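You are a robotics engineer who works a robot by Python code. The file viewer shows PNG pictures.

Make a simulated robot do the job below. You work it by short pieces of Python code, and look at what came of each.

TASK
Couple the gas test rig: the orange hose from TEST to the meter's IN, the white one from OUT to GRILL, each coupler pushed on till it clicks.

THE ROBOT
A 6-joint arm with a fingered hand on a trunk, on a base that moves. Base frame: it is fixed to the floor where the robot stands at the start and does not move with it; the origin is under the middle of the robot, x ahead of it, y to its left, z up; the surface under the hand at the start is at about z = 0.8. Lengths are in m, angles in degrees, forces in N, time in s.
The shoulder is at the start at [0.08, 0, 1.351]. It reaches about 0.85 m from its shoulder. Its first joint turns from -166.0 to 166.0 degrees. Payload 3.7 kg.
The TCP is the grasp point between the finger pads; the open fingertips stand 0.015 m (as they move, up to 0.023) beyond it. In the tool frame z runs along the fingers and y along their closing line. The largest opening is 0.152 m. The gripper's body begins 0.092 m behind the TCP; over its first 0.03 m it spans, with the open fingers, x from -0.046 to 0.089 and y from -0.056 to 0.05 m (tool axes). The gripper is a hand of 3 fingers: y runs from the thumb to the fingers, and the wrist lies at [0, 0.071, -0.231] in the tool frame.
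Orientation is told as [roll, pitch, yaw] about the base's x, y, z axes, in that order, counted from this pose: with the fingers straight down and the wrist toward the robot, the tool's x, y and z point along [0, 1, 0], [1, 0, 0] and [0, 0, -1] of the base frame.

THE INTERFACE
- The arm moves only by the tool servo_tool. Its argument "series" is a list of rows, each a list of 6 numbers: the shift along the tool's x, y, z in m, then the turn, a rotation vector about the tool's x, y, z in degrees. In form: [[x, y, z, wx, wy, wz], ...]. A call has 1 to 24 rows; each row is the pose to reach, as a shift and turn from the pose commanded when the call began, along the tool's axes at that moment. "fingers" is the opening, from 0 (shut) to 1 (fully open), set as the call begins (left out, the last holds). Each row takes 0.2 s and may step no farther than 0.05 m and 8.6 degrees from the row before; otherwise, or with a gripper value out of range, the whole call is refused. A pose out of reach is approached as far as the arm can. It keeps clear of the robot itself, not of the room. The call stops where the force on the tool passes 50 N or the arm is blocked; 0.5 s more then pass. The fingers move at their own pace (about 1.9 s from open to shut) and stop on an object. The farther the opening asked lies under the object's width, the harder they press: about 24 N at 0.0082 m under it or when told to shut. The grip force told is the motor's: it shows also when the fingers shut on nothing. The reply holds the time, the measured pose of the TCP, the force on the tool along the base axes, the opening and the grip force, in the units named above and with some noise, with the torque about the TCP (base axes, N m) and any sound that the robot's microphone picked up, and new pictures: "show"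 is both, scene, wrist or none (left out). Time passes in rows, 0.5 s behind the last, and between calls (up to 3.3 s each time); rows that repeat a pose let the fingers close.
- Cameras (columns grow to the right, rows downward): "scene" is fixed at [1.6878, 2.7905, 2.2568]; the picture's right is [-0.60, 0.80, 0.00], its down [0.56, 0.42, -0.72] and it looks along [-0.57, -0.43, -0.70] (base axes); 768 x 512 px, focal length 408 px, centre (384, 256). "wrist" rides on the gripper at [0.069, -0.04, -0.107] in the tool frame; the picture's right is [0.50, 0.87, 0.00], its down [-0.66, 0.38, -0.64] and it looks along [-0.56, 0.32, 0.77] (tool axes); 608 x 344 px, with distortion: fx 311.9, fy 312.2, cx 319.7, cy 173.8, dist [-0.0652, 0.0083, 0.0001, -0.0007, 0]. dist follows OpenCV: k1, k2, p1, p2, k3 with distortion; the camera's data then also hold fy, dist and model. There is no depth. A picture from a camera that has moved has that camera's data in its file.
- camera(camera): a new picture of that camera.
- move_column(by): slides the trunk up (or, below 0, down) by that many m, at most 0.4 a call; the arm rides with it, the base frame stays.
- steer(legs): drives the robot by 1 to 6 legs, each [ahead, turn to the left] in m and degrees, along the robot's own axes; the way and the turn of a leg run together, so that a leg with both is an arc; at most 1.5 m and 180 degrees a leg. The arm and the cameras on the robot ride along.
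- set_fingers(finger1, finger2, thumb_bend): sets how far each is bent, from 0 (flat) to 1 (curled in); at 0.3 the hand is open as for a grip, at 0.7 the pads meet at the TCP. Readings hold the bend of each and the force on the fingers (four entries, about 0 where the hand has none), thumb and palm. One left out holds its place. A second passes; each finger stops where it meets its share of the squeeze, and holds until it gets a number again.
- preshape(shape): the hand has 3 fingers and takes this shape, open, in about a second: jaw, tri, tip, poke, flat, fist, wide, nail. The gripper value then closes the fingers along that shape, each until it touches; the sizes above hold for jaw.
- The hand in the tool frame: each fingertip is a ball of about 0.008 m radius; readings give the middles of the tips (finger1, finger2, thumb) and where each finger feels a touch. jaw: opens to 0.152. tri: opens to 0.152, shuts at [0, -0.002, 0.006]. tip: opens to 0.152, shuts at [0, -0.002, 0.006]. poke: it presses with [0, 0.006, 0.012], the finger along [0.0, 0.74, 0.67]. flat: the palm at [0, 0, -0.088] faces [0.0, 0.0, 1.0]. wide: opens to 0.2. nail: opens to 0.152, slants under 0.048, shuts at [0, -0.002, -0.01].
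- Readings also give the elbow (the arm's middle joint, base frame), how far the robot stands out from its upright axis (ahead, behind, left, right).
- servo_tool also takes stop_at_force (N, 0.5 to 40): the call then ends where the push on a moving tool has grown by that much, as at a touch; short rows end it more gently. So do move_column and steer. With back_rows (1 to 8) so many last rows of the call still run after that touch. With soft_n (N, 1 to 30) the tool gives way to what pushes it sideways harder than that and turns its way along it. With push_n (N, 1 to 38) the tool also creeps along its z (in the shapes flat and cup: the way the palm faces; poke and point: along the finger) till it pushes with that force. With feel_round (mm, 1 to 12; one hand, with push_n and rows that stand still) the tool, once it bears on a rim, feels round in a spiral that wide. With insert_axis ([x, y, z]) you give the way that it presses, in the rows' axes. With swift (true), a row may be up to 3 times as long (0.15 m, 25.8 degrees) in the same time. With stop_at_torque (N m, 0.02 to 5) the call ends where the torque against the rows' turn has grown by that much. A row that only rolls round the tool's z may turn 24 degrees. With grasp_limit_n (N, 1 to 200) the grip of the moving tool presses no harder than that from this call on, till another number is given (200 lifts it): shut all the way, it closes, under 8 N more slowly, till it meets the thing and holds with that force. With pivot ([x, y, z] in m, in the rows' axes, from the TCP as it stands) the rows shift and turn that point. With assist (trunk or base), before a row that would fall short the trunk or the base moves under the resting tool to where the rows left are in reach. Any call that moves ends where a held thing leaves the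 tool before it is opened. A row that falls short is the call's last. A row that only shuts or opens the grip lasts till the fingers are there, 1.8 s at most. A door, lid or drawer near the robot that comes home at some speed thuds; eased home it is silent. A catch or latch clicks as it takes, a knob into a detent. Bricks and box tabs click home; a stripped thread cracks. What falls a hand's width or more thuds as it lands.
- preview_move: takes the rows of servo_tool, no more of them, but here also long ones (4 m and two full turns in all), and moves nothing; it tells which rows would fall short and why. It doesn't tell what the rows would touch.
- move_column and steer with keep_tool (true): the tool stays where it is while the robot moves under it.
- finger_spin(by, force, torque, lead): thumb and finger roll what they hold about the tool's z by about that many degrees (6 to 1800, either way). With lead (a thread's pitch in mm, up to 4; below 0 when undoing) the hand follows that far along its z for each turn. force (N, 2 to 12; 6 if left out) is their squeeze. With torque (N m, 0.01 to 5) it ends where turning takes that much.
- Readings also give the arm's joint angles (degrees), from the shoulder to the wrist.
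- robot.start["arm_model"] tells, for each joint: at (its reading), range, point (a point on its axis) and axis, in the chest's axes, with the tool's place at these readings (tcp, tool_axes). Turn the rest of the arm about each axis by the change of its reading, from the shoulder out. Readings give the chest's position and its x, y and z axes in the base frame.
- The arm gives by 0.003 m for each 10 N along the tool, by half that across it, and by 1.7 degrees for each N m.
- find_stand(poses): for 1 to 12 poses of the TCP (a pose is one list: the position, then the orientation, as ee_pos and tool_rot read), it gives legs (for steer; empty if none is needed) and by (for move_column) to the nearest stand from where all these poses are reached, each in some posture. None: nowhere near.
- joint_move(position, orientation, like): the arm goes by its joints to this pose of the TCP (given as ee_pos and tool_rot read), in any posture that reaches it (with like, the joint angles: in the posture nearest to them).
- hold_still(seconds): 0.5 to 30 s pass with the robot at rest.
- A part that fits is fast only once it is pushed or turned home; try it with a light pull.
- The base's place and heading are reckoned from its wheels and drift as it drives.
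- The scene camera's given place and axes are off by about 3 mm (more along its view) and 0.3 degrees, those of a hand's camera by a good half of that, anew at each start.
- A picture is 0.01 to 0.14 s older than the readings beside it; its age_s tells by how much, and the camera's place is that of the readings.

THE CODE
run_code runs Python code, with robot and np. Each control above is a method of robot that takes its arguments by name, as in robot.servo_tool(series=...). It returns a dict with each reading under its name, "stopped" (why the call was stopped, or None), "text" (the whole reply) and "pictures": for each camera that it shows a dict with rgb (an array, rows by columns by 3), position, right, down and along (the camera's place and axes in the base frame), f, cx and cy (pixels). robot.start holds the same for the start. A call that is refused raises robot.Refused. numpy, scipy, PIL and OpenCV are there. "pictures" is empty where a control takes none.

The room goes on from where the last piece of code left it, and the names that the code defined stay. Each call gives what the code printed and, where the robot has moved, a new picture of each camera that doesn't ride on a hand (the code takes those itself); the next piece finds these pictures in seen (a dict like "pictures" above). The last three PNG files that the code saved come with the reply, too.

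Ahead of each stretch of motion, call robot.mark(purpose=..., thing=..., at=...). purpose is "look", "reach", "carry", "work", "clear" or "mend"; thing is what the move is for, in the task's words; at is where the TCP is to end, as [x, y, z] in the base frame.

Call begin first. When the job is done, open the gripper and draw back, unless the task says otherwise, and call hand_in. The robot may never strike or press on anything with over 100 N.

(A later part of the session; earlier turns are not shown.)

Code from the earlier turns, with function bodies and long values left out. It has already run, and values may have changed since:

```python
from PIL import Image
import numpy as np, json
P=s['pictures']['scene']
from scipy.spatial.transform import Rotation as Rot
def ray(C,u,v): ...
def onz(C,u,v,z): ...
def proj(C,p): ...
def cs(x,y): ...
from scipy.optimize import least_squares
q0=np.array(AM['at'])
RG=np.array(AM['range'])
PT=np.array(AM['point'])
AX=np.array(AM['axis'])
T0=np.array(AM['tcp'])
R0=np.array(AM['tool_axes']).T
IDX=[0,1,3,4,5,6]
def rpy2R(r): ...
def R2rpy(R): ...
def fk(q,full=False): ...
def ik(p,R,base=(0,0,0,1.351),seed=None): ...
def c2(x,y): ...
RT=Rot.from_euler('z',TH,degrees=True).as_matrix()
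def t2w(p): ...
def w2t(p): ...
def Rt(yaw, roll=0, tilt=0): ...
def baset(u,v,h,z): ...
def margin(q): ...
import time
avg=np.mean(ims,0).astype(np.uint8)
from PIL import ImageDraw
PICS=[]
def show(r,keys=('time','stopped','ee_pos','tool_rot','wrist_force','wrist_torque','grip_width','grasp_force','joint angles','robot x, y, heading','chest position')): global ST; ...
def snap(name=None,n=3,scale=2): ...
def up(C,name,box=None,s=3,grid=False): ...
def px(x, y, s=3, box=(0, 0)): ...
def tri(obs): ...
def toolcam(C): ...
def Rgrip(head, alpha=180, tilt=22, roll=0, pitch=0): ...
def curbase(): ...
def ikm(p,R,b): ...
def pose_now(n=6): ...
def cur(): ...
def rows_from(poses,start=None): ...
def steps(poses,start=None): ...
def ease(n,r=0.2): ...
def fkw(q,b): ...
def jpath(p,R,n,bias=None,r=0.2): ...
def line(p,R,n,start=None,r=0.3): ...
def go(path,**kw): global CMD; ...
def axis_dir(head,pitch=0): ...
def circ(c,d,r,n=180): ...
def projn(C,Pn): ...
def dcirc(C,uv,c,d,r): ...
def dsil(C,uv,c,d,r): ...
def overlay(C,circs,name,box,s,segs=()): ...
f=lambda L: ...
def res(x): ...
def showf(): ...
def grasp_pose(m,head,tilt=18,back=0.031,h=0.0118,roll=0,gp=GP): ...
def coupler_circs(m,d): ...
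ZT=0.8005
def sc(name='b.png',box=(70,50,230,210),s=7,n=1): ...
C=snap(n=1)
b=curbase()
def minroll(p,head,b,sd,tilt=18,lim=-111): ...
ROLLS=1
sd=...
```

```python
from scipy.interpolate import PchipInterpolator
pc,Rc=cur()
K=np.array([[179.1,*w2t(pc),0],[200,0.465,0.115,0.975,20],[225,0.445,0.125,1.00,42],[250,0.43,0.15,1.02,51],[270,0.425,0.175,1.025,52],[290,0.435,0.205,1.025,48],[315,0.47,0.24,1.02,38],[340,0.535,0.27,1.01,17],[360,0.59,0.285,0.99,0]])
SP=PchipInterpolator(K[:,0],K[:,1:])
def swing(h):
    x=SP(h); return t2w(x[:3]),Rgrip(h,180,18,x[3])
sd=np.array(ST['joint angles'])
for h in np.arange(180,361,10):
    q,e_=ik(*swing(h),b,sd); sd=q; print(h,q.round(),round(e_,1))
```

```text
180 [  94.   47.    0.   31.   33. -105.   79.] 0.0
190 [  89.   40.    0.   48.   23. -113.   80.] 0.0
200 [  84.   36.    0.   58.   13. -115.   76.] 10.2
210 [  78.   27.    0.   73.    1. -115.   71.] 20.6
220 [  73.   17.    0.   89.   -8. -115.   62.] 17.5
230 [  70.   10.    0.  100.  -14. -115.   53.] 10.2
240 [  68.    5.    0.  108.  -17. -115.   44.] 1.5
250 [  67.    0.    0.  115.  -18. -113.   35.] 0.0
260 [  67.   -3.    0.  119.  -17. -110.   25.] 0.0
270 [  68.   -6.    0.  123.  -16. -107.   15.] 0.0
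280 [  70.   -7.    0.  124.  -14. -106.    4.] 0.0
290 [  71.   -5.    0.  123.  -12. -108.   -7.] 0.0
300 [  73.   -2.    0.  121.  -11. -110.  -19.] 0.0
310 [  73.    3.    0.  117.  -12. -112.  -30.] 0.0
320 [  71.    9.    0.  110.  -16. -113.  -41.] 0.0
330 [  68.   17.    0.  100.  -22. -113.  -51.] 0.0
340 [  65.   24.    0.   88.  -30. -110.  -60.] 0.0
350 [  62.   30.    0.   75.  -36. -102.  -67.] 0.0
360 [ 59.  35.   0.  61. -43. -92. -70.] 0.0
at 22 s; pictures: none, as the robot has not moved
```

```python
K=np.array([[179.1,*w2t(pc),0],[200,0.478,0.112,0.962,20],[225,0.46,0.12,0.982,44],[250,0.435,0.15,1.015,53],[270,0.425,0.175,1.025,53],[290,0.435,0.205,1.025,49],[315,0.47,0.24,1.015,40],[340,0.535,0.27,1.005,19],[360,0.59,0.285,0.99,0]])
SP=PchipInterpolator(K[:,0],K[:,1:])
sd=np.array(ST['joint angles']); o=[]
for h in np.arange(180,361,10):
    q,e_=ik(*swing(h),b,sd); sd=q; o.append((int(h),round(q[5]),round(e_)))
print(o)
def arcsample(fn,a,b_,n,r=0.2):
    hs=np.linspace(a,b_,200); ps=[fn(h) for h in hs]
    L=np.r_[0,np.cumsum([max(np.linalg.norm(ps[i+1][0]-ps[i][0])/0.04,np.degrees(Rot.from_matrix(ps[i][1].T@ps[i+1][1]).magnitude())/8) for i in range(199)])]
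    return [fn(np.interp(s*L[-1],L,hs)) for s in ease(n,r)]
path=arcsample(swing,179.1,245,18); print(steps(path))
pv=robot.preview_move(series=rows_from(path))['text']; print(pv)
if pv.startswith('every row'):
    go(path); showf(); C=snap(n=1); up(C,'a.png'); sc()
```

```text
[(180, -104, 0), (190, -109, 0), (200, -113, 0), (210, -115, 0), (220, -114, 0), (230, -113, 0), (240, -111, 0), (250, -109, 0), (260, -108, 0), (270, -106, 0), (280, -105, 0), (290, -107, 0), (300, -108, 0), (310, -109, 0), (320, -110, 0), (330, -111, 0), (340, -108, 0), (350, -102, 0), (360, -92, 0)]
(np.float64(0.011923554369348192), np.float64(5.764629059619391))
every row is in reach
fingertips at the last pose, as now bent (base frame): [[0.471, -0.06, 1.01], [0.454, -0.068, 1.013], [0.45, -0.052, 0.985]]
{'time': 25.4, 'stopped': 'stopped in row 16: the held thing left the tool; the commanded pose is now the measured one', 'ee_pos': [0.4632, -0.0751, 0.9946], 'tool_rot': [-18.1, -48.4, -60.1], 'wrist_force': [-0.2, -0.1, -0.6], 'wrist_torque': [0.02, -0.01, -0.01], 'grip_width': 0.0014, 'grasp_force': 0.1, 'joint angles': [68.9, 8.9, 0.0, 100.1, -16.1, -112.4, 49.2], 'robot x, y, heading': [0.084, 0.1036, 51.0], 'chest position': [0.0882, 0.1056, 1.4728]}
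  table frame [0.4511 0.1293 0.9946]
heard thud
{'bend': [0.69, 0.69, 0.68], 'finger forces': [0.1, 0.1, 0.0, 0.0, 0.0, 0.0], 'fingertips': [[0.0086, 0.0056, 0.0077], [-0.0094, 0.0049, 0.0065], [0.0, -0.0073, 0.0028]]}
pic 9 cam [0.4362 0.2606 1.0174]
at 25 s; pictures: scene, a.png, b.png
```

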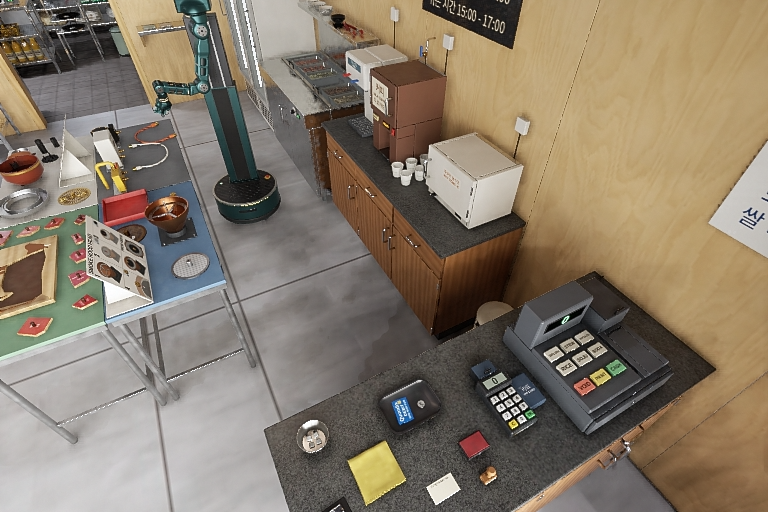

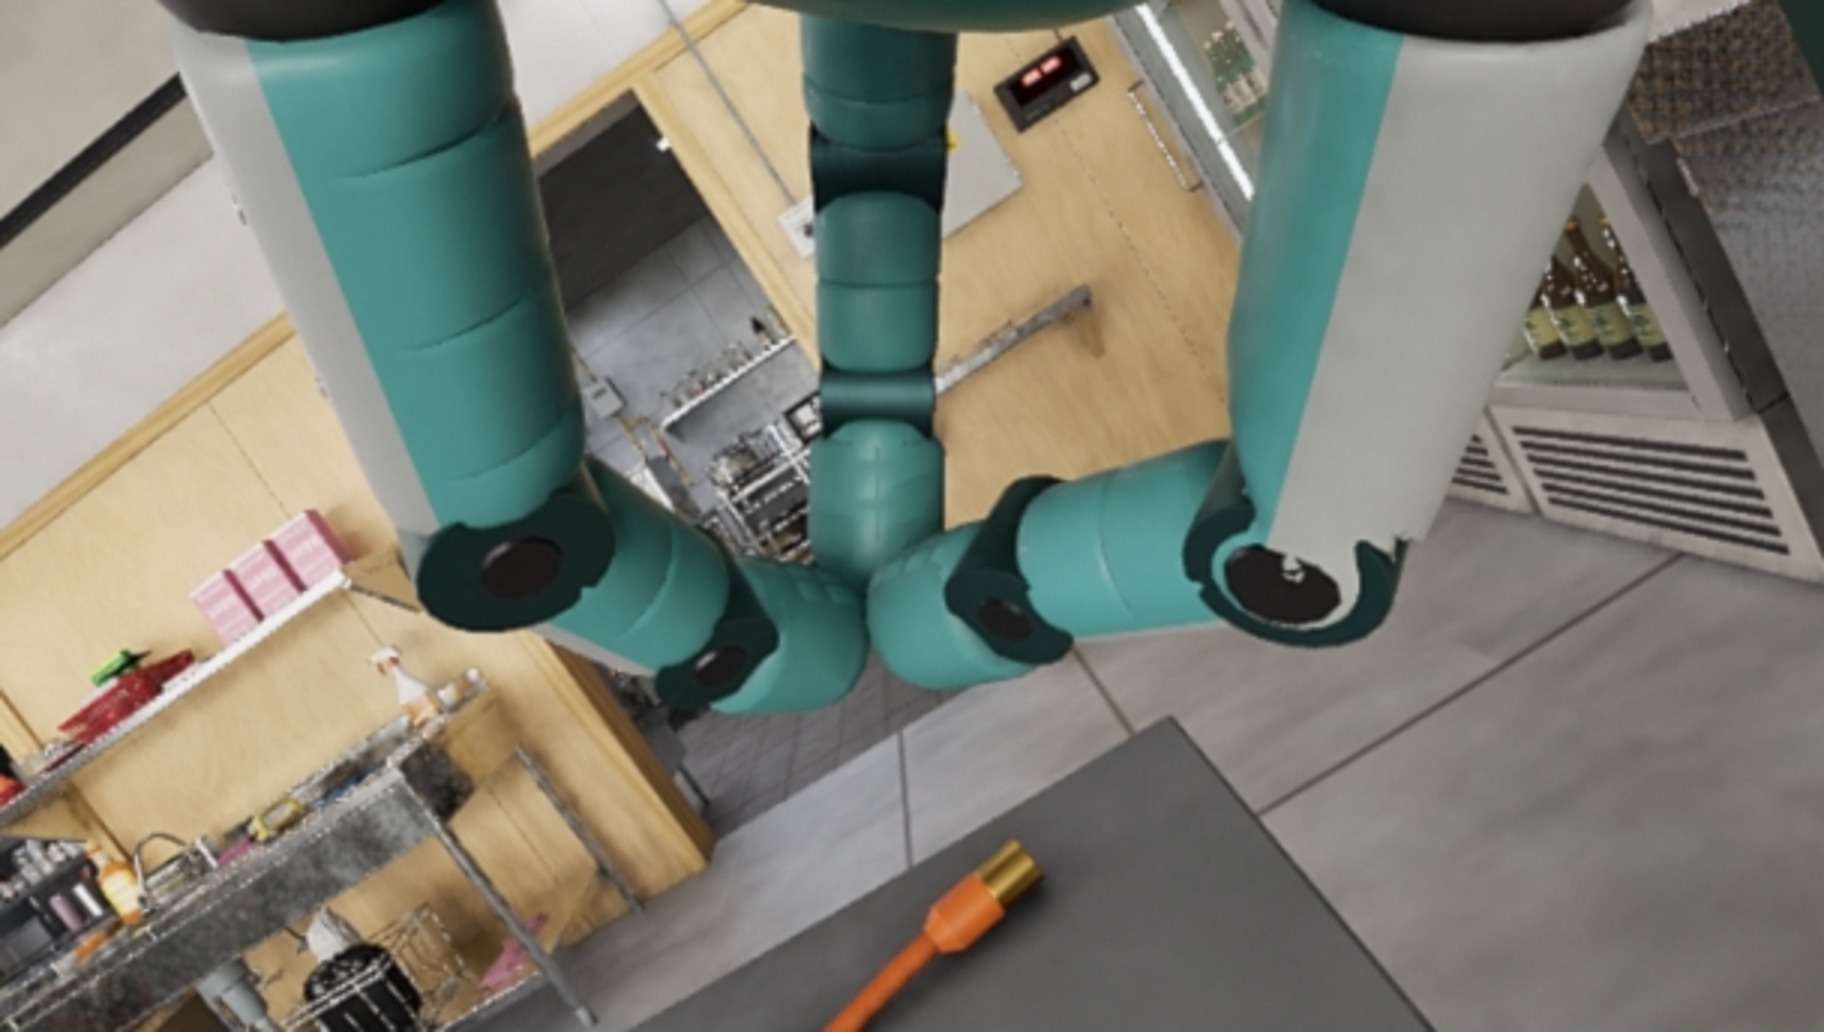

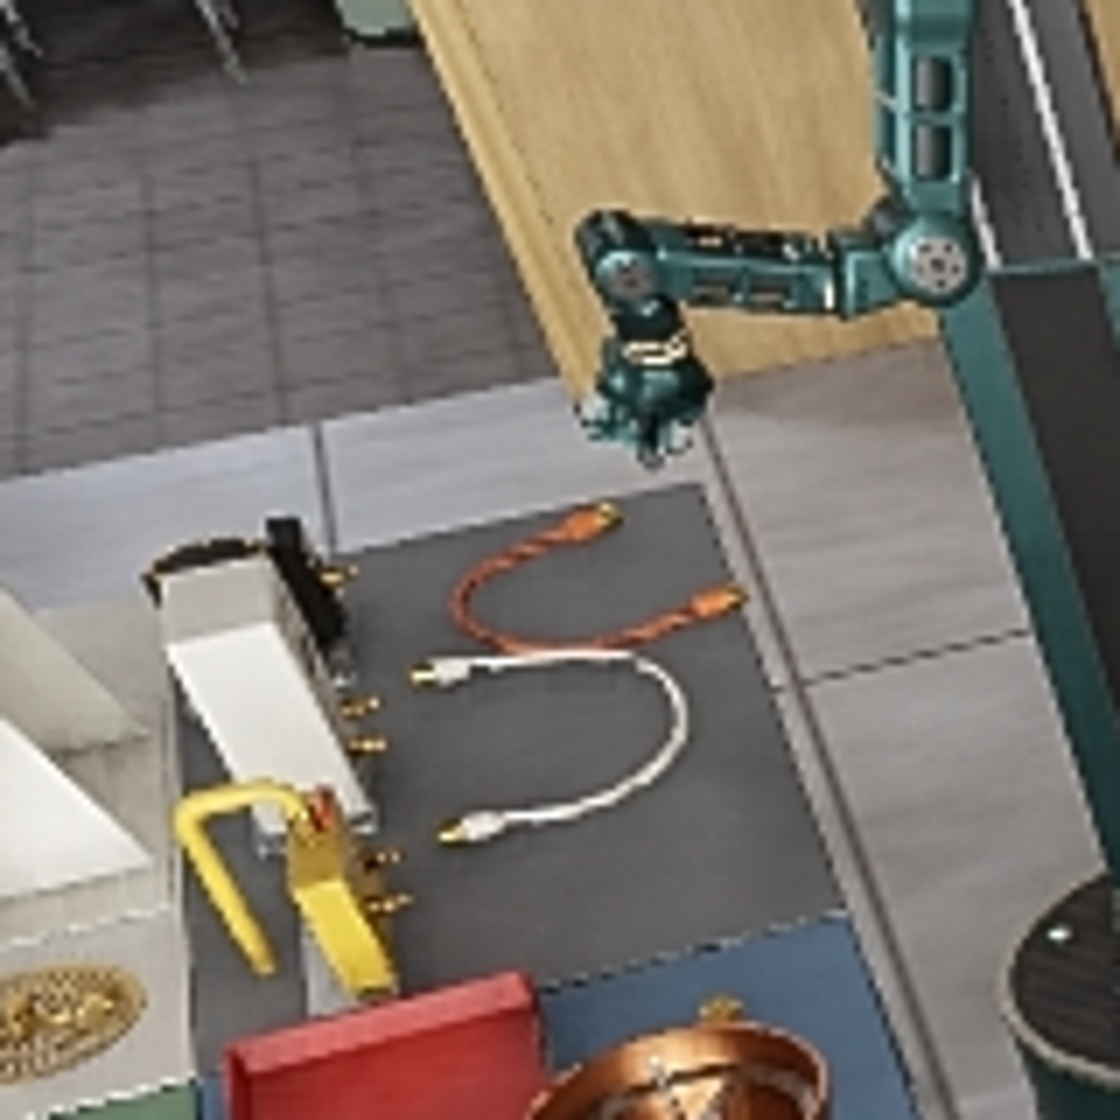

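```python
def c7(x,y): return 70+x/7-0.5,50+y/7-0.5
known=[((0.4025,-0.166,0.8),c2(1085,167)),((0.4434,0.1316,0.8105),c2(1082,368)),((0.495,0.131,0.8105),c2(975,382)),((0.6613,0.481,0.8105),c2(745,745)),((0.658,0.169,0.8105),c2(690,485)),
 ((0.734,0.372,0.856),c2(540,615)),((0.731,0.293,0.856),c2(530,545)),((0.738,0.657,0.856),c2(585,882)),((0.738,0.580,0.856),c2(565,803))]
def rotcam(C,w):
    D=dict(C); M=Rot.from_rotvec(w).as_matrix()
    for k in('right','down','along'): D[k]=M@C[k]
    return D
r=least_squares(lambda w:np.r_[np.concatenate([proj(rotcam(P,w),t2w(p))-np.array(uv) for p,uv in known]),w*60],np.zeros(3)); print(np.degrees(r.x),r.fun.round(1))
P2=rotcam(P,r.x)
OS=np.array([w2t(onz(P2,*c2(*a),0.807)) for a in [(1020,186),(915,205),(850,225),(790,245),(730,270),(685,305),(665,350),(680,390),(730,418),(800,428),(870,415),(930,398),(975,382),(1082,368)]]); print(OS[:,:2], np.linalg.norm(np.diff(OS[1:-1],axis=0),axis=1).sum())
ON=np.array([w2t(onz(P2,*c7(*a),0.807)) for a in [(618,511),(565,530),(500,560),(460,605),(490,640),(560,650),(640,636),(692,610),(745,593)]]); print(ON[:,:2])
print([w2t(onz(PICS[9],*px(*a),0.8105)) for a in ((1022,862),(935,935),(845,1022))])
print([w2t(onz(PICS[8],*px(*a),0.8105)) for a in ((225,555),(92,638),(0,712))])
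print([w2t(onz(PICS[4],*px(*a),0.8105)) for a in ((335,475),(208,562),(0,735))])
WS=np.array([w2t(onz(PICS[0],*px(*a),0.807)) for a in [(732,553),(695,630),(672,720),(700,820),(790,930),(920,1000),(1080,1028),(1230,1000),(1335,930),(1375,840),(1378,714)]]); print(WS[:,:2],np.linalg.norm(np.diff(WS,axis=0),axis=1).sum())
try:
    import mujoco; print('mj')
except Exception as ex: print(ex)
```

```text
[ 0.0881 -0.9063 -0.3808] [-0.2  0.  -0.6  0.   0.7  0.6 -0.3  0.1  0.4  0.   0.2 -0.2  0.6 -0.
 -0.9 -0.5 -0.2 -0.1  0.1 -0.9 -0.4]
[[ 0.4413 -0.1424]
 [ 0.5034 -0.1477]
 [ 0.5427 -0.1391]
 [ 0.5789 -0.1292]
 [ 0.6152 -0.1123]
 [ 0.644  -0.0773]
 [ 0.6599 -0.0221]
 [ 0.6563  0.0354]
 [ 0.6331  0.0863]
 [ 0.5976  0.1194]
 [ 0.5593  0.1232]
 [ 0.5253  0.119 ]
 [ 0.4991  0.1116]
 [ 0.44    0.1251]] 0.48264918964323095
[[ 0.4916 -0.1243]
 [ 0.547  -0.1061]
 [ 0.6151 -0.0684]
 [ 0.6609  0.0151]
 [ 0.6405  0.1079]
 [ 0.5802  0.1641]
 [ 0.5054  0.1736]
 [ 0.4514  0.1432]
 [ 0.398   0.1325]]
[array([ 0.4888, -0.1005,  0.8105]), array([ 0.5332, -0.0862,  0.8105]), array([ 0.5768, -0.0647,  0.8105])]
[array([ 0.4404, -0.1363,  0.8105]), array([ 0.4898, -0.1291,  0.8105]), array([ 0.5215, -0.1186,  0.8105])]
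[array([ 0.4385, -0.1261,  0.8105]), array([ 0.489 , -0.1264,  0.8105]), array([ 0.562 , -0.1173,  0.8105])]
[[0.6705 0.4852]
 [0.6212 0.4853]
 [0.5731 0.4765]
 [0.533  0.4461]
 [0.5012 0.3947]
 [0.4907 0.3389]
 [0.4975 0.2788]
 [0.5224 0.2247]
 [0.56   0.1849]
 [0.6029 0.1676]
 [0.6659 0.1635]] 0.5499103033012364
mj
at 25 s; pictures: none, as the robot has not moved
```

```python
import mujoco
def ushape(width,leg,n):
    R_=width/2; L=2*leg+np.pi*R_; s=np.linspace(0,L,n+1); out=[]
    for t in s:
        if t<leg: out.append((t,0))
        elif t<leg+np.pi*R_: a=(t-leg)/R_; out.append((leg+R_*np.sin(a),R_-R_*np.cos(a)))
        else: out.append((leg-(t-leg-np.pi*R_),width))
    return np.array(out)
def hose_xml(nm,mouth,head,side,width,leg,EI,mc,wl,n=14,gj=1.0):
    # body frame: x from mouth toward hose; U goes to side*y
    Q=ushape(width,leg,n); Q[:,1]*=side; seg=np.linalg.norm(Q[1]-Q[0]); k=EI/seg
    qz=Rot.from_euler('z',head+180,degrees=True).as_quat()[[3,0,1,2]]
    s=f'<body name="{nm}0" pos="{mouth[0]} {mouth[1]} 0.0105" quat="{" ".join(map(str,qz))}"><freejoint/><geom type="capsule" size="0.0104" fromto="0.008 0 0 0.04 0 0" mass="{mc}"/>'
    pos=np.array([0.052,0])
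    for i in range(n):
        d_=Q[i+1]-Q[i]
        s+=f'<body name="{nm}{i+1}" pos="{pos[0]} {pos[1]} 0"><joint type="ball" stiffness="{k*(2 if i==0 else 1)}" damping="{k*0.04}" armature="1e-5"/><geom type="capsule" size="0.0055" fromto="0 0 0 {d_[0]} {d_[1]} 0" mass="{wl*seg}"/>'; pos=d_
    s+=f'<body name="{nm}E" pos="{pos[0]} {pos[1]} 0"><geom type="capsule" size="0.0104" fromto="-0.012 0 0 -0.044 0 0" mass="{mc}"/></body>'
    return s+'</body>'*(n+1)
class Sim:
    def __init__(s,mouth,head,side,EI=0.01,mc=0.04,wl=0.1,mu=0.6,white=False,rig=False,width=0.258,leg=0.04):
        x=f'<mujoco><option timestep="0.001" integrator="implicitfast" cone="elliptic"/><default><geom friction="{mu} 0.001 0.0001"/></default><worldbody><geom type="box" size="0.26 0.46 0.02" pos="0.666 0.294 -0.02"/>'
        if rig:
            x+='<geom type="box" size="0.045 0.07 0.1" pos="0.812 0.333 0.1"/><geom type="box" size="0.02 0.08 0.055" pos="0.79 0.617 0.055"/><geom type="box" size="0.01 0.06 0.06" pos="0.78 -0.02 0.06"/>'
            for v in (-0.01,0.293,0.372,0.58,0.657): x+=f'<geom type="capsule" size="0.005" fromto="0.738 {v} 0.056 0.77 {v} 0.056"/>'
        x+='<body name="mc" mocap="true"/>'+hose_xml('o',mouth,head,side,width,leg,EI,mc,wl)
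        if white: x+=hose_xml('w',(0.713,0.481),0,1,0.315,0.025,EI,mc,wl)
        x+='</worldbody><equality><weld body1="mc" body2="o0" relpose="-0.031 0 0 1 0 0 0" anchor="0.031 0 0" solref="0.005 1" solimp="0.99 0.999 0.001" torquescale="1"/></equality></mujoco>'
        x=x.replace('relpose="-0.031 0 0 1 0 0 0" anchor="0.031 0 0"','relpose="0 0 0 1 0 0 0"')
        s.m=mujoco.MjModel.from_xml_string(x); s.d=mujoco.MjData(s.m); mujoco.mj_forward(s.m,s.d)
        s.id=s.m.body('o0').id; s.set(s.d.xpos[s.id]+s.d.xmat[s.id].reshape(3,3)[:,0]*0.031,s.d.xmat[s.id].reshape(3,3).copy()); s.run(0.2)
    def set(s,p,R):
        s.p,s.R=np.array(p),R; s.d.mocap_pos[0]=s.p-0.031*R[:,0]; s.d.mocap_quat[0]=Rot.from_matrix(R).as_quat()[[3,0,1,2]]
    def run(s,t): mujoco.mj_step(s.m,s.d,int(t/0.001))
    def move(s,p,R,t):
        p0,Ra=s.p.copy(),s.R.copy(); rv=Rot.from_matrix(Ra.T@R).as_rotvec(); n=max(1,int(t/0.02))
        for i in range(1,n+1): s.set(p0+(np.array(p)-p0)*i/n,Ra@Rot.from_rotvec(rv*i/n).as_matrix()); s.run(0.02)
    def pts(s,nm='o'):
        E=s.m.body(nm+'E').id
        return np.array([s.d.xpos[s.m.body(f'{nm}{i}').id] for i in range(15)]+[s.d.xpos[E],s.d.xpos[E]-0.052*s.d.xmat[E].reshape(3,3)[:,0]])
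    def torque(s):
        j=s.m.body('o1').jntadr[0]; a=s.m.jnt_qposadr[j]
        return Rot.from_quat(s.d.qpos[a:a+4][[1,2,3,0]]).as_rotvec()*s.m.jnt_stiffness[j]
def Rc_(head,roll=0,pitch=0):   # coupler body frame (x toward the hose); roll about the tip direction, as in Rgrip
    Fw=RT.T@Rgrip(head,180,0,roll,pitch); return np.c_[Fw[:,0],-Fw[:,1],-Fw[:,2]]
print(Rc_(180))
obs=np.array([c7(*a) for a in [(560,492),(520,510),(480,528),(447,548),(470,552),(520,538),(570,520)]])
im=Image.fromarray(avg); S8=None
for EI in (0.004,0.008,0.015,0.03):
    S=Sim((0.4434,0.1316),180,-1,EI=EI); S.move(S.p+[0,0,0.139],S.R,1.5); S.run(0.7); Q=S.pts()
    uv=projn(P2,[t2w(q+[0,0,ZT]) for q in Q]); i=np.argmin(uv[:,0]); print(EI,'leftmost',((uv[i]-[70,50]+.5)*7).round(),'z',Q[:,2].round(3)[::2],'far',Q[-2:].round(3).tolist(),'tq',S.torque().round(3))
```

```text
[[ 1.  0. -0.]
 [-0.  1. -0.]
 [ 0. -0.  1.]]
0.004 leftmost [458. 568.] z [0.149 0.145 0.118 0.08  0.042 0.016 0.005 0.008 0.012] far [[0.496, -0.129, 0.009], [0.445, -0.14, 0.012]] tq [ 0.013  0.03  -0.003]
0.008 leftmost [446. 553.] z [0.149 0.146 0.127 0.094 0.057 0.026 0.008 0.007 0.013] far [[0.497, -0.128, 0.009], [0.446, -0.141, 0.013]] tq [ 0.025  0.04  -0.006]
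0.015 leftmost [438. 540.] z [0.149 0.147 0.133 0.105 0.071 0.039 0.016 0.01  0.01 ] far [[0.497, -0.127, 0.01], [0.446, -0.138, 0.01]] tq [ 0.043  0.052 -0.013]
0.03 leftmost [424. 529.] z [0.149 0.148 0.139 0.118 0.088 0.057 0.031 0.017 0.009] far [[0.503, -0.117, 0.014], [0.451, -0.123, 0.009]] tq [ 0.075  0.061 -0.012]
at 25 s; pictures: none, as the robot has not moved
```

```python
S=Sim((0.4434,0.1316),180,-1,EI=0.01); S.move(S.p+[0,0,0.139],S.R,1.5); S.run(0.7); print(S.torque().round(3))
for i,(p,R) in enumerate(path[:16]):
    Rtab=RT.T@R; F=Rtab@Rot.from_euler('y',18,degrees=True).as_matrix(); Rb=np.c_[F[:,0],-F[:,1],-F[:,2]]
    S.move(w2t(p+R@np.array([0,-0.011,0.007]))-[0,0,ZT],Rb,0.2)
    if i%2==1: print(i+1,S.p.round(3),'tq',S.torque().round(3),'far',S.pts()[-1].round(3))
```

```text
[ 0.03   0.044 -0.008]
2 [0.474 0.126 0.15 ] tq [ 0.033  0.046 -0.007] far [ 0.447 -0.14   0.013]
4 [0.474 0.122 0.15 ] tq [ 0.041  0.053 -0.013] far [ 0.448 -0.141  0.013]
6 [0.473 0.119 0.151] tq [ 0.049  0.06  -0.02 ] far [ 0.448 -0.142  0.011]
8 [0.472 0.118 0.153] tq [ 0.058  0.061 -0.012] far [ 0.463 -0.125  0.01 ]
10 [0.466 0.118 0.159] tq [ 0.067  0.063 -0.001] far [ 0.48  -0.109  0.01 ]
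12 [0.459 0.12  0.166] tq [0.075 0.062 0.011] far [ 0.503 -0.089  0.01 ]
14 [0.45  0.126 0.178] tq [0.08  0.061 0.019] far [ 0.531 -0.062  0.01 ]
16 [0.44  0.137 0.192] tq [0.083 0.057 0.028] far [ 0.564 -0.021  0.01 ]
at 25 s; pictures: none, as the robot has not moved
```

```python
def adapt(S,p,dyaw,t=0.2,gain=14,dt=0.02):
    # move to p while yawing about the vertical, letting roll and pitch give way to the hose's torque
    p0=S.p.copy(); n=int(t/dt)
    for i in range(1,n+1):
        tw=S.R@S.torque(); F=np.zeros(3); tw[2]=0
        w=tw*gain*dt*3+np.array([0,0,np.radians(dyaw)/n])
        S.set(p0+(np.array(p)-p0)*i/n,Rot.from_rotvec(w).as_matrix()@S.R); S.run(dt)
def tool_from(pc_,Rb,tilt=18,gp=np.array([0,-0.011,0.007])):
    F=np.c_[Rb[:,0],-Rb[:,1],-Rb[:,2]]; R=RT@F@Rot.from_euler('y',-tilt,degrees=True).as_matrix()
    return t2w(np.array(pc_)+[0,0,ZT])-R@gp,R
import matplotlib
```

```text
Traceback (most recent call last):
  File "code31", line 12, in <module>
    import matplotlib
ModuleNotFoundError: No module named 'matplotlib'
at 25 s; pictures: none, as the robot has not moved
```

```python
def draw(frames,name):
    im=Image.new('RGB',(1500,900),'white'); d=ImageDraw.Draw(im)
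    top=lambda q:(750-(q[1]-0.28)*1300+0,440-(q[0]-0.40)*1000+0)
    side=lambda q:(750-(q[1]-0.28)*1300,890-q[2]*800)
    d.rectangle([top((0.93,0.755)),top((0.406,-0.166))],outline='gray'); d.line([top((0.767,0.755)),top((0.767,-0.166))],fill='gray')
    for v in (-0.01,0.293,0.372,0.58,0.657): d.line([top((0.767,v)),top((0.733,v))],fill='goldenrod',width=6)
    for k,(Q,Wq) in enumerate(frames):
        t=k/max(1,len(frames)-1); c=(int(255*t),60,int(255*(1-t)))
        for fn in (top,side):
            d.line([fn(q) for q in Q],fill=c,width=2); d.line([fn(q) for q in Q[:2]],fill=c,width=7); d.line([fn(q) for q in Q[-2:]],fill=c,width=4)
            if Wq is not None and k in (0,len(frames)-1): d.line([fn(q) for q in Wq],fill='black' if k else 'lightgray',width=3)
    im.save(name)
S=Sim((0.4888,-0.1005),198,1,EI=0.01,white=True,rig=True)
KP=np.array([[0,*S.p,0],[1,0.52,-0.07,0.12,0],[2,0.53,0.0,0.28,5],[3,0.53,0.08,0.42,25],[4,0.53,0.14,0.48,65],[5,0.53,0.24,0.49,115],[6,0.54,0.33,0.47,155],[7,0.55,0.39,0.36,162],[8,0.58,0.48,0.22,162],[9,0.61,0.55,0.11,162],[10,0.64,0.58,0.056,162]])
fp=PchipInterpolator(KP[:,0],KP[:,1:]); frames=[(S.pts(),S.pts('w'))]; TR=[]
ts=np.arange(0.125,10.001,0.125); y0=0
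for t in ts:
    x=fp(t); adapt(S,x[:3],x[3]-y0); y0=x[3]; TR.append((t,S.p.copy(),S.R.copy()))
    if abs(t*2-round(t*2))<1e-6:
        frames.append((S.pts(),S.pts('w'))); p,R=tool_from(S.p,S.R); Rt_=RT.T@R
        print(t,S.p.round(2),'tq',S.torque().round(3),'tip',(-S.R[:,0]).round(2),'fing',Rt_[:,2].round(2),'low',S.pts()[:,2].min().round(3),'far',S.pts()[-1].round(2))
draw(frames,'a.png')
```

```text
0.5 [ 0.52 -0.08  0.06] tq [-0.001  0.007 -0.009] tip [-0.93 -0.29  0.24] fing [-0.49 -0.21 -0.85] low 0.005 far [0.41 0.15 0.01]
1.0 [ 0.52 -0.07  0.12] tq [-0.002  0.007 -0.007] tip [-0.88 -0.22  0.43] fing [-0.6  -0.37 -0.71] low 0.005 far [0.41 0.15 0.01]
1.5 [ 0.53 -0.04  0.2 ] tq [-0.005  0.006 -0.003] tip [-0.82 -0.14  0.55] fing [-0.65 -0.52 -0.55] low 0.005 far [0.41 0.15 0.01]
2.0 [0.53 0.   0.28] tq [-0.007  0.006 -0.001] tip [-0.77 -0.03  0.63] fing [-0.65 -0.68 -0.34] low 0.005 far [0.4  0.17 0.01]
2.5 [0.53 0.04 0.36] tq [-0.001  0.01   0.001] tip [-0.65  0.1   0.75] fing [-0.58 -0.82  0.02] low 0.01 far [0.41 0.19 0.01]
3.0 [0.53 0.08 0.42] tq [0.004 0.004 0.001] tip [-0.59  0.05  0.81] fing [-0.38 -0.91  0.16] low 0.008 far [0.41 0.19 0.01]
3.5 [0.53 0.11 0.46] tq [0.005 0.003 0.   ] tip [-0.54 -0.13  0.83] fing [-0.08 -0.98  0.17] low 0.007 far [0.41 0.19 0.01]
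4.0 [0.53 0.14 0.48] tq [ 0.002  0.003 -0.   ] tip [-0.47 -0.31  0.82] fing [ 0.3  -0.94  0.19] low 0.006 far [0.43 0.15 0.01]
4.5 [0.53 0.19 0.49] tq [0.    0.001 0.001] tip [-0.3  -0.46  0.83] fing [ 0.66 -0.72  0.21] low 0.005 far [0.46 0.14 0.01]
5.0 [0.53 0.24 0.49] tq [-0.     0.001 -0.   ] tip [-0.1  -0.53  0.84] fing [ 0.9  -0.37  0.24] low 0.005 far [0.51 0.16 0.01]
5.5 [0.53 0.29 0.48] tq [ 0.002 -0.     0.002] tip [ 0.13 -0.52  0.85] fing [0.97 0.04 0.24] low 0.005 far [0.52 0.19 0.01]
6.0 [0.54 0.33 0.47] tq [0.005 0.001 0.   ] tip [ 0.29 -0.41  0.87] fing [0.93 0.31 0.2 ] low 0.008 far [0.53 0.19 0.01]
6.5 [0.54 0.36 0.43] tq [ 0.007  0.004 -0.004] tip [ 0.36 -0.41  0.84] fing [0.91 0.39 0.16] low 0.011 far [0.53 0.19 0.01]
7.0 [0.55 0.39 0.36] tq [ 0.009  0.006 -0.003] tip [ 0.44 -0.45  0.78] fing [0.9  0.41 0.13] low 0.018 far [0.53 0.19 0.02]
7.5 [0.56 0.43 0.29] tq [ 0.011  0.007 -0.011] tip [ 0.52 -0.5   0.7 ] fing [0.91 0.4  0.05] low 0.005 far [0.54 0.19 0.02]
8.0 [0.58 0.48 0.22] tq [ 0.011 -0.    -0.003] tip [ 0.68 -0.51  0.52] fing [ 0.9   0.4  -0.19] low 0.007 far [0.64 0.26 0.01]
8.5 [0.6  0.52 0.16] tq [ 0.012  0.    -0.   ] tip [ 0.78 -0.39  0.49] fing [ 0.84  0.32 -0.45] low 0.01 far [0.65 0.28 0.01]
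9.0 [0.61 0.55 0.11] tq [ 0.008 -0.002  0.005] tip [ 0.83 -0.22  0.5 ] fing [ 0.78  0.14 -0.61] low 0.01 far [0.65 0.28 0.01]
9.5 [0.62 0.57 0.08] tq [ 0.002 -0.004  0.011] tip [ 0.88 -0.09  0.47] fing [ 0.72 -0.04 -0.69] low 0.005 far [0.65 0.28 0.01]
10.0 [0.64 0.58 0.06] tq [-0.003 -0.001  0.014] tip [ 0.92 -0.03  0.38] fing [ 0.64 -0.14 -0.76] low 0.005 far [0.65 0.28 0.01]
at 25 s; pictures: a.png
```

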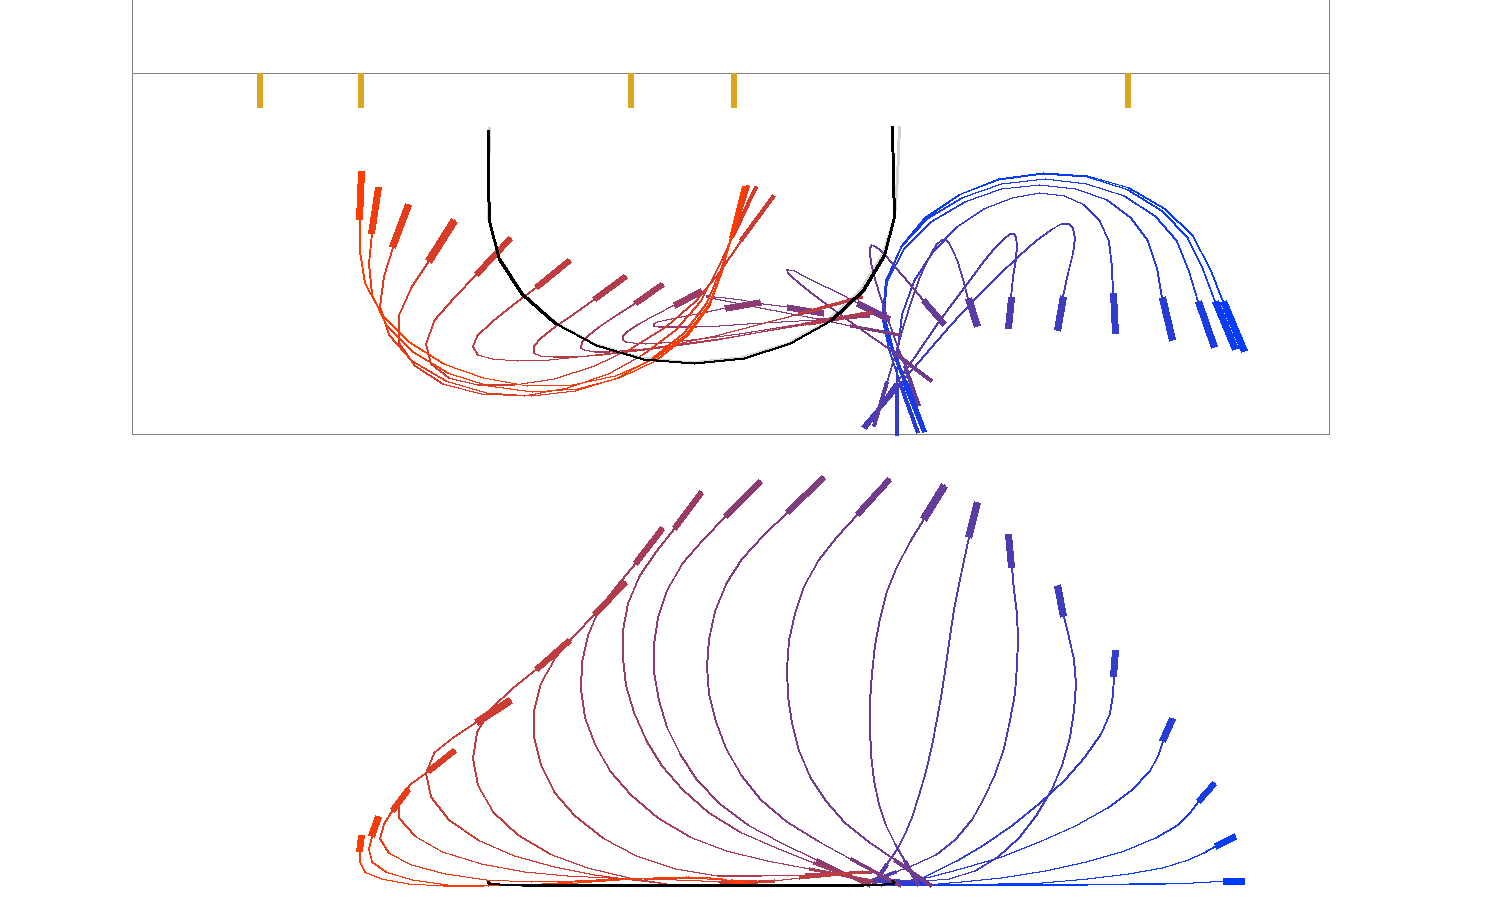

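```python
def load(tq): # worst tangential force on a finger / thumb
    return abs(tq[0])/0.042+abs(tq[1])/0.021
def trial(keys,EI=0.01,mc=0.04,mu=0.6,white=True,doik=True,verbose=True,name='a.png',start=((0.4888,-0.1005),198,1)):
    # keys: (U,V,h,head,roll,pitch, shoulderU,shoulderV,shoulderz, seconds)
    S=Sim(*start,EI=EI,mc=mc,mu=mu,white=white,rig=True); frames=[(S.pts(),S.pts('w') if white else None)]
    keys=np.array(keys,float); sd=[95,45,0,40,33,-105,80]; worst=0
    for a,b_ in zip(keys[:-1],keys[1:]):
        n=max(2,int(b_[9]/0.25)); mx=np.zeros(3); qs=[]
        for i in range(1,n+1):
            x=a+(b_-a)*i/n; S.move(x[:3],Rc_(*x[3:6]),b_[9]/n); tq=S.torque(); mx=np.where(abs(tq)>abs(mx),tq,mx); worst=max(worst,load(tq))
            if doik and (i==n or i==n//2):
                p,R=tool_from(x[:3],Rc_(*x[3:6])); q,e_=ik(p,R,baset(x[6],x[7]-0.08,90,x[8]),sd); sd=q; qs.append(f'{q[IDX].round().astype(int).tolist()} e{e_:.0f}')
        frames.append((S.pts(),S.pts('w') if white else None))
        if verbose: print(b_[:6],'tq',mx.round(3),'far',S.pts()[-1].round(2),qs)
    if name: draw(frames,name)
    return worst,S
keys=[(0.518,-0.091,0.0105,198,0,0,0.115,-0.06,1.33,1),
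(0.518,-0.091,0.04,202,14,0,0.115,-0.06,1.33,0.8),
(0.518,-0.091,0.185,202,14,0,0.115,-0.06,1.475,1.6),
(0.56,-0.07,0.26,230,40,12,0.115,-0.06,1.475,1.6),
(0.62,-0.04,0.37,270,58,28,0.115,-0.06,1.475,1.6),
(0.62,0.44,0.37,270,58,28,0.115,0.42,1.475,4),
(0.62,0.50,0.31,325,35,22,0.115,0.42,1.475,2),
(0.62,0.50,0.11,325,35,22,0.115,0.42,1.275,2.2),
(0.66,0.58,0.056,360,8,0,0.115,0.42,1.275,1.6),
(0.724,0.58,0.056,360,8,0,0.115,0.42,1.275,1.6)]
t=time.time(); print(trial(keys)[0],time.time()-t)
```

```text
[  0.518  -0.091   0.04  202.     14.      0.   ] tq [ 0.004  0.017 -0.012] far [0.41 0.15 0.01] ['[97, 42, 44, 27, -115, 77] e12', '[93, 40, 50, 20, -115, 81] e28']
[  0.518  -0.091   0.185 202.     14.      0.   ] tq [-0.025  0.044  0.016] far [0.41 0.17 0.01] ['[93, 40, 50, 20, -115, 81] e28', '[93, 40, 50, 20, -115, 81] e28']
[  0.56  -0.07   0.26 230.    40.    12.  ] tq [-0.022  0.041  0.013] far [0.41 0.16 0.01] ['[82, 49, 37, 3, -115, 77] e38', '[73, 48, 40, -16, -115, 71] e49']
[  0.62  -0.04   0.37 270.    58.    28.  ] tq [-0.007  0.039 -0.005] far [0.4  0.16 0.01] ['[66, 24, 87, -41, -115, 37] e47', '[64, 22, 104, -52, -115, 7] e4']
[  0.62   0.44   0.37 270.    58.    28.  ] tq [-0.018  0.033  0.054] far [0.54 0.31 0.01] ['[64, 22, 104, -52, -115, 7] e4', '[64, 22, 104, -52, -115, 7] e4']
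[  0.62   0.5    0.31 325.    35.    22.  ] tq [-0.026  0.033  0.03 ] far [0.56 0.33 0.01] ['[67, 19, 111, -42, -113, -17] e0', '[71, 18, 111, -34, -108, -41] e0']
[  0.62   0.5    0.11 325.    35.    22.  ] tq [-0.022  0.016 -0.045] far [0.62 0.41 0.01] ['[71, 18, 111, -34, -108, -41] e0', '[71, 18, 111, -34, -108, -41] e0']
[  0.66    0.58    0.056 360.      8.      0.   ] tq [ 0.012  0.023 -0.049] far [0.62 0.4  0.01] ['[70, 29, 93, -33, -111, -56] e0', '[66, 42, 65, -37, -104, -69] e0']
[  0.724   0.58    0.056 360.      8.      0.   ] tq [-0.003  0.022 -0.049] far [0.63 0.34 0.01] ['[67, 49, 51, -36, -98, -66] e0', '[69, 61, 26, -36, -86, -59] e0']
2.691712122565062 16.0325710773468
at 25 s; pictures: a.png
```

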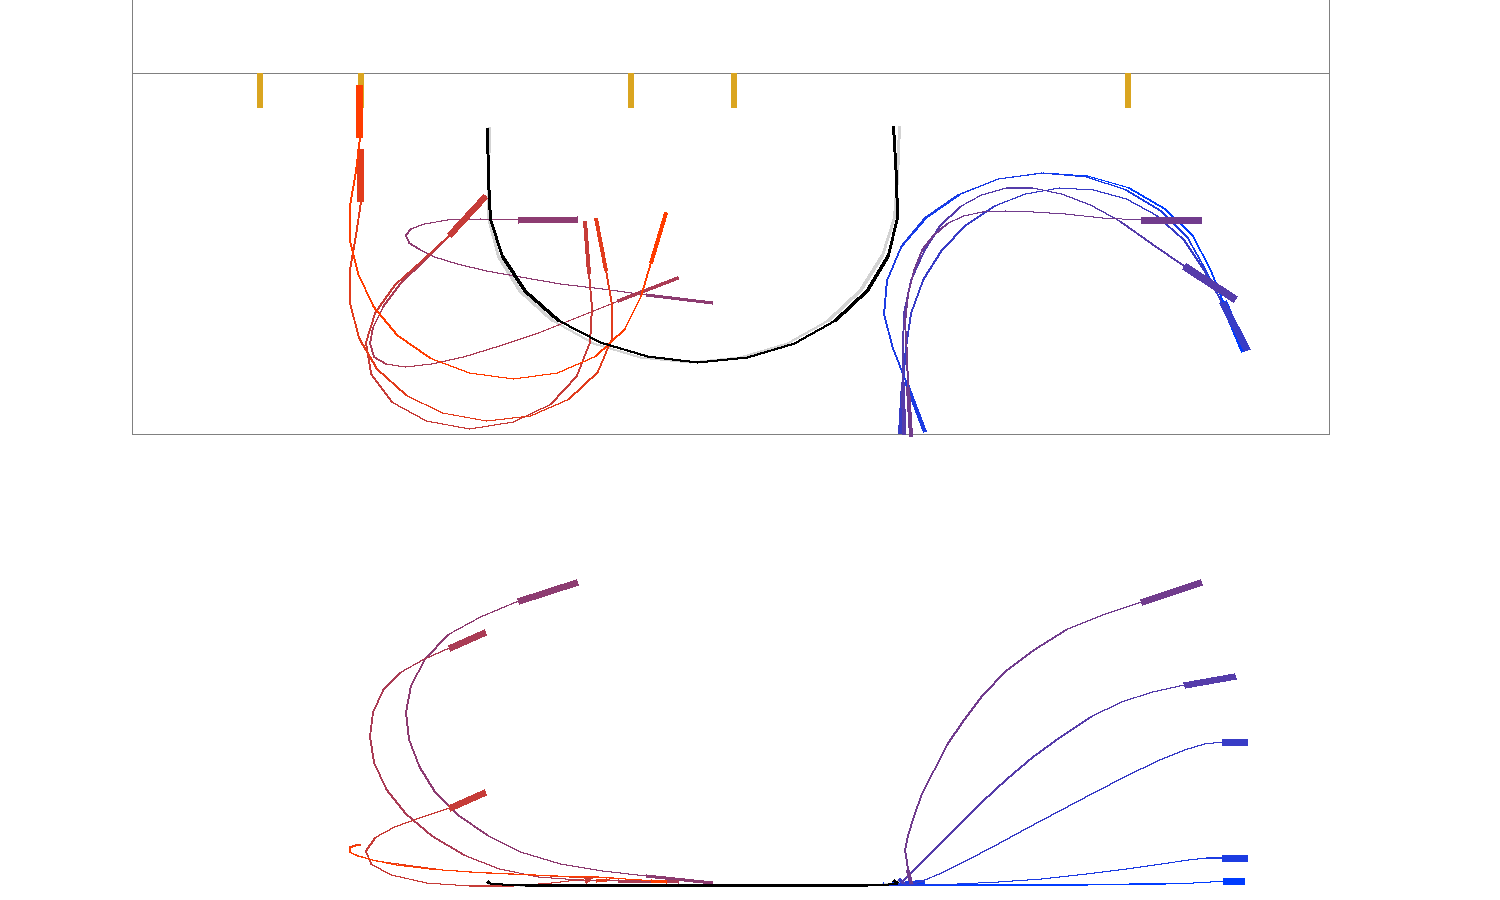

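```python
AXN=[AX[i]/np.linalg.norm(AX[i]) if i in IDX else None for i in range(7)]
KM=[None if a is None else np.array([[0,-a[2],a[1]],[a[2],0,-a[0]],[-a[1],a[0],0]]) for a in AXN]
KM2=[None if k is None else k@k for k in KM]; I3=np.eye(3)
def fk(q,full=False):
    R=I3; t=np.zeros(3); pts=[]; axs=[]
    for i in IDX:
        if full: pts.append(R@PT[i]+t); axs.append(R@AXN[i])
        a=np.radians(q[i]-q0[i]); Ri=I3+np.sin(a)*KM[i]+(1-np.cos(a))*KM2[i]
        t=t+R@(PT[i]-Ri@PT[i]); R=R@Ri
    if full: return R@T0+t,R@R0,np.array(pts),np.array(axs)
    return R@T0+t,R@R0
def logR(M):
    v=np.array([M[2,1]-M[1,2],M[0,2]-M[2,0],M[1,0]-M[0,1]])/2; s=np.linalg.norm(v); c=(np.trace(M)-1)/2
    return v if s<1e-9 else v/s*np.arctan2(s,c)
def ikw(p,R,base,seed,wr=200,mg=(0,0)):
    a=np.radians(base[2]); Rz=np.array([[np.cos(a),-np.sin(a),0],[np.sin(a),np.cos(a),0],[0,0,1]])
    pc=Rz.T@(np.array(p)-[base[0],base[1],base[3]]); Rc=Rz.T@R
    def f(x):
        q=np.zeros(7); q[IDX]=x; a,B=fk(q); return np.r_[(a-pc)*1000,logR(B@Rc.T)*wr]
    def jac(x):
        q=np.zeros(7); q[IDX]=x; a,B,pts,axs=fk(q,True); return np.r_[np.cross(axs,a-pts).T*1000,axs.T*wr]*np.pi/180
    lo,hi=RG[IDX,0]-0.3,RG[IDX,1]+0.3
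    if mg[0]: lo[4]+=mg[0]; lo[2]=mg[1]
    r=least_squares(f,np.clip(np.array(seed,float)[IDX],lo+.01,hi-.01),jac=jac,bounds=(lo,hi),max_nfev=60)
    q=np.zeros(7); q[IDX]=r.x
    return q,np.linalg.norm(r.fun[:3]),np.degrees(np.linalg.norm(r.fun[3:])/wr)
def ik(p,R,base=(0,0,0,1.351),seed=None):
    q,a,b_=ikw(p,R,base,q0 if seed is None else seed); return q,np.hypot(a,np.radians(b_)*200)
def tool_from(pc_,Rb,tilt=18,alpha=180,off=-0.011):
    Ra=Rot.from_euler('z',180-alpha,degrees=True).as_matrix()
    F=np.c_[Rb[:,0],-Rb[:,1],-Rb[:,2]]; R=RT@F@Rot.from_euler('y',-tilt,degrees=True).as_matrix()
    gp=np.array([0,off if alpha in(180,60,300) else -off,0.007])
    return t2w(np.array(pc_)+[0,0,ZT])-R@gp,R@Ra
print(np.abs(tool_from([0,0,0],Rc_(200,10,5),18,120)[1]-Rgrip(200,120,18,10,5)).max())
KF_=[(0,np.array([0.518,-0.091,0.0105]),Rc_(198))]+[x for x in TR if x[0] in (0.5,1,1.5,2,2.5,3,3.5,4,4.5,5)]
for al in (180,120):
  for sv in (-0.3,-0.2,-0.1,0,0.1):
    out=[]; sd=[90,45,0,40,33,-105,80 if al==180 else 130]
    for t,pc_,Rb in KF_:
        best=None
        for sz in ((1.30,1.34,1.38,1.42) if t==0 else (1.36,1.42,1.475)):
            q,ep,er=ikw(*tool_from(pc_,Rb,18,al),baset(0.115,sv-0.08,90,sz),sd,wr=20,mg=(3,22))
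            if best is None or er+ep<best[0]: best=(er+ep,q,sz)
        sd=best[1]; out.append(f'{best[0]:.0f}@{best[2]:.2f}')
    print(al,sv,out)
```

```text
4.440892098500626e-16
180 -0.3 ['0@1.30', '10@1.36', '17@1.36', '26@1.36', '41@1.36', '68@1.42', '81@1.42', '76@1.42', '61@1.42', '45@1.36', '31@1.36']
180 -0.2 ['0@1.34', '5@1.36', '10@1.36', '17@1.36', '31@1.42', '53@1.42', '63@1.48', '64@1.48', '54@1.48', '34@1.48', '13@1.42']
180 -0.1 ['0@1.38', '4@1.36', '10@1.36', '15@1.42', '25@1.48', '47@1.48', '70@1.48', '65@1.36', '47@1.36', '28@1.36', '9@1.36']
180 0 ['0@1.34', '6@1.36', '13@1.42', '18@1.48', '24@1.48', '58@1.48', '70@1.36', '54@1.36', '37@1.36', '20@1.36', '3@1.36']
180 0.1 ['6@1.30', '12@1.36', '17@1.42', '19@1.48', '24@1.48', '57@1.48', '59@1.36', '43@1.36', '26@1.36', '10@1.36', '0@1.42']
120 -0.3 ['0@1.42', '0@1.36', '6@1.36', '17@1.36', '33@1.36', '57@1.36', '64@1.36', '55@1.36', '40@1.36', '25@1.36', '11@1.36']
120 -0.2 ['0@1.34', '0@1.36', '0@1.36', '5@1.36', '17@1.36', '37@1.36', '42@1.36', '33@1.42', '18@1.42', '1@1.36', '0@1.48']
120 -0.1 ['0@1.30', '0@1.36', '0@1.36', '1@1.42', '8@1.42', '22@1.42', '25@1.48', '24@1.48', '17@1.48', '1@1.48', '0@1.42']
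120 0 ['0@1.38', '0@1.36', '0@1.42', '0@1.42', '0@1.42', '12@1.48', '34@1.48', '30@1.48', '15@1.48', '0@1.48', '0@1.42']
120 0.1 ['0@1.38', '0@1.42', '0@1.42', '0@1.42', '0@1.48', '2@1.48', '31@1.42', '21@1.48', '8@1.48', '0@1.42', '0@1.48']
at 25 s; pictures: none, as the robot has not moved
```

```python
def trial(keys,EI=0.01,mc=0.04,mu=0.6,white=True,doik=True,verbose=True,name='a.png',start=((0.4888,-0.1005),198,1),alpha=120):
    # keys: (U,V,h,head,roll,pitch, baseU,baseV,heading,shoulderz, seconds)
    S=Sim(*start,EI=EI,mc=mc,mu=mu,white=white,rig=True); frames=[(S.pts(),S.pts('w') if white else None)]
    keys=np.array(keys,float); sd=[95,45,0,40,33,-85,130]; worst=0
    for a,b_ in zip(keys[:-1],keys[1:]):
        n=max(2,int(b_[10]/0.25)); mx=np.zeros(3); qs=[]
        for i in range(0,n+1):
            x=a+(b_-a)*i/n
            if i: S.move(x[:3],Rc_(*x[3:6]),b_[10]/n); tq=S.torque(); mx=np.where(abs(tq)>abs(mx),tq,mx); worst=max(worst,load(tq))
            if doik and (i==n or i==n//2 or (i==0 and a[2]<0.02)):
                p,R=tool_from(x[:3],Rc_(*x[3:6]),18,alpha); q,e_=ik(p,R,baset(*x[6:10]),sd); sd=q; qs.append(f'{q[IDX].round().astype(int).tolist()} e{e_:.0f}'.replace(', ',','))
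        frames.append((S.pts(),S.pts('w') if white else None))
        if verbose: print(b_[:6].tolist(),'tq',mx.round(3),'far',S.pts()[-1].round(2),' '.join(qs))
    if name: draw(frames,name)
    return worst,S
B1=(0.003,0.017,76.2); B2=(0.121,0.50,76.2); B3=(0.121,0.50,0)
keys=[(0.518,-0.091,0.0105,198,0,0,*B1,1.26,1),
(0.52,-0.085,0.06,200,16,20,*B1,1.26,0.8),
(0.52,-0.085,0.24,200,16,20,*B1,1.44,1.8),
(0.51,-0.07,0.33,232,48,35,*B1,1.44,1.4),
(0.48,-0.08,0.42,270,72,40,*B1,1.44,1.4),
(0.598,0.403,0.42,270,72,40,*B2,1.44,4),
(0.598,0.403,0.42,270,72,40,*B3,1.44,2),
(0.60,0.48,0.26,320,45,32,*B3,1.44,1.6),
(0.62,0.55,0.13,348,22,20,*B3,1.44,1.2),
(0.66,0.58,0.056,360,8,0,*B3,1.44,1.2),
(0.724,0.58,0.056,360,8,0,*B3,1.42,1.6)]
t=time.time(); print(trial(keys)[0],time.time()-t)
```

```text
[0.52, -0.085, 0.06, 200.0, 16.0, 20.0] tq [ 0.015 -0.01  -0.021] far [0.41 0.15 0.01] [98,53,38,26,-90,114] e0 [94,56,35,17,-91,117] e0 [87,67,13,2,-85,121] e2
[0.52, -0.085, 0.24, 200.0, 16.0, 20.0] tq [-0.023  0.037 -0.012] far [0.41 0.17 0.01] [87,67,13,2,-85,121] e2 [87,67,13,2,-85,121] e2
[0.51, -0.07, 0.33, 232.0, 48.0, 35.0] tq [-0.018  0.034 -0.026] far [0.41 0.18 0.01] [80,72,2,-13,-81,116] e26 [71,69,2,-36,-82,112] e91
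[0.48, -0.08, 0.42, 270.0, 72.0, 40.0] tq [ 0.007  0.042 -0.037] far [0.4  0.17 0.01] [69,66,2,-48,-80,111] e155 [83,40,2,-147,-61,172] e235
[0.598, 0.403, 0.42, 270.0, 72.0, 40.0] tq [-0.014  0.017  0.045] far [0.54 0.3  0.01] [83,40,2,-147,-61,172] e235 [83,40,2,-147,-61,172] e235
[0.598, 0.403, 0.42, 270.0, 72.0, 40.0] tq [-0.008  0.013  0.019] far [0.54 0.3  0.01] [40,35,2,-143,-71,172] e253 [-9,34,2,-134,-77,172] e258
[0.6, 0.48, 0.26, 320.0, 45.0, 32.0] tq [-0.016  0.018 -0.043] far [0.66 0.38 0.01] [-10,25,2,-146,-68,172] e255 [-5,20,2,-164,-55,172] e243
[0.62, 0.55, 0.13, 348.0, 22.0, 20.0] tq [-0.01  -0.005 -0.05 ] far [0.66 0.44 0.01] [-9,21,2,-164,-39,171] e229 [11,46,2,-160,55,126] e157
[0.66, 0.58, 0.056, 360.0, 8.0, 0.0] tq [-0.003  0.015 -0.03 ] far [0.66 0.44 0.01] [6,46,2,-164,55,136] e124 [3,45,2,-164,55,139] e114
[0.724, 0.58, 0.056, 360.0, 8.0, 0.0] tq [-0.003  0.017 -0.039] far [0.69 0.4  0.01] [2,47,2,-164,55,140] e110 [2,50,2,-164,55,141] e107
2.321219738910774 11.326404094696045
at 25 s; pictures: a.png
```

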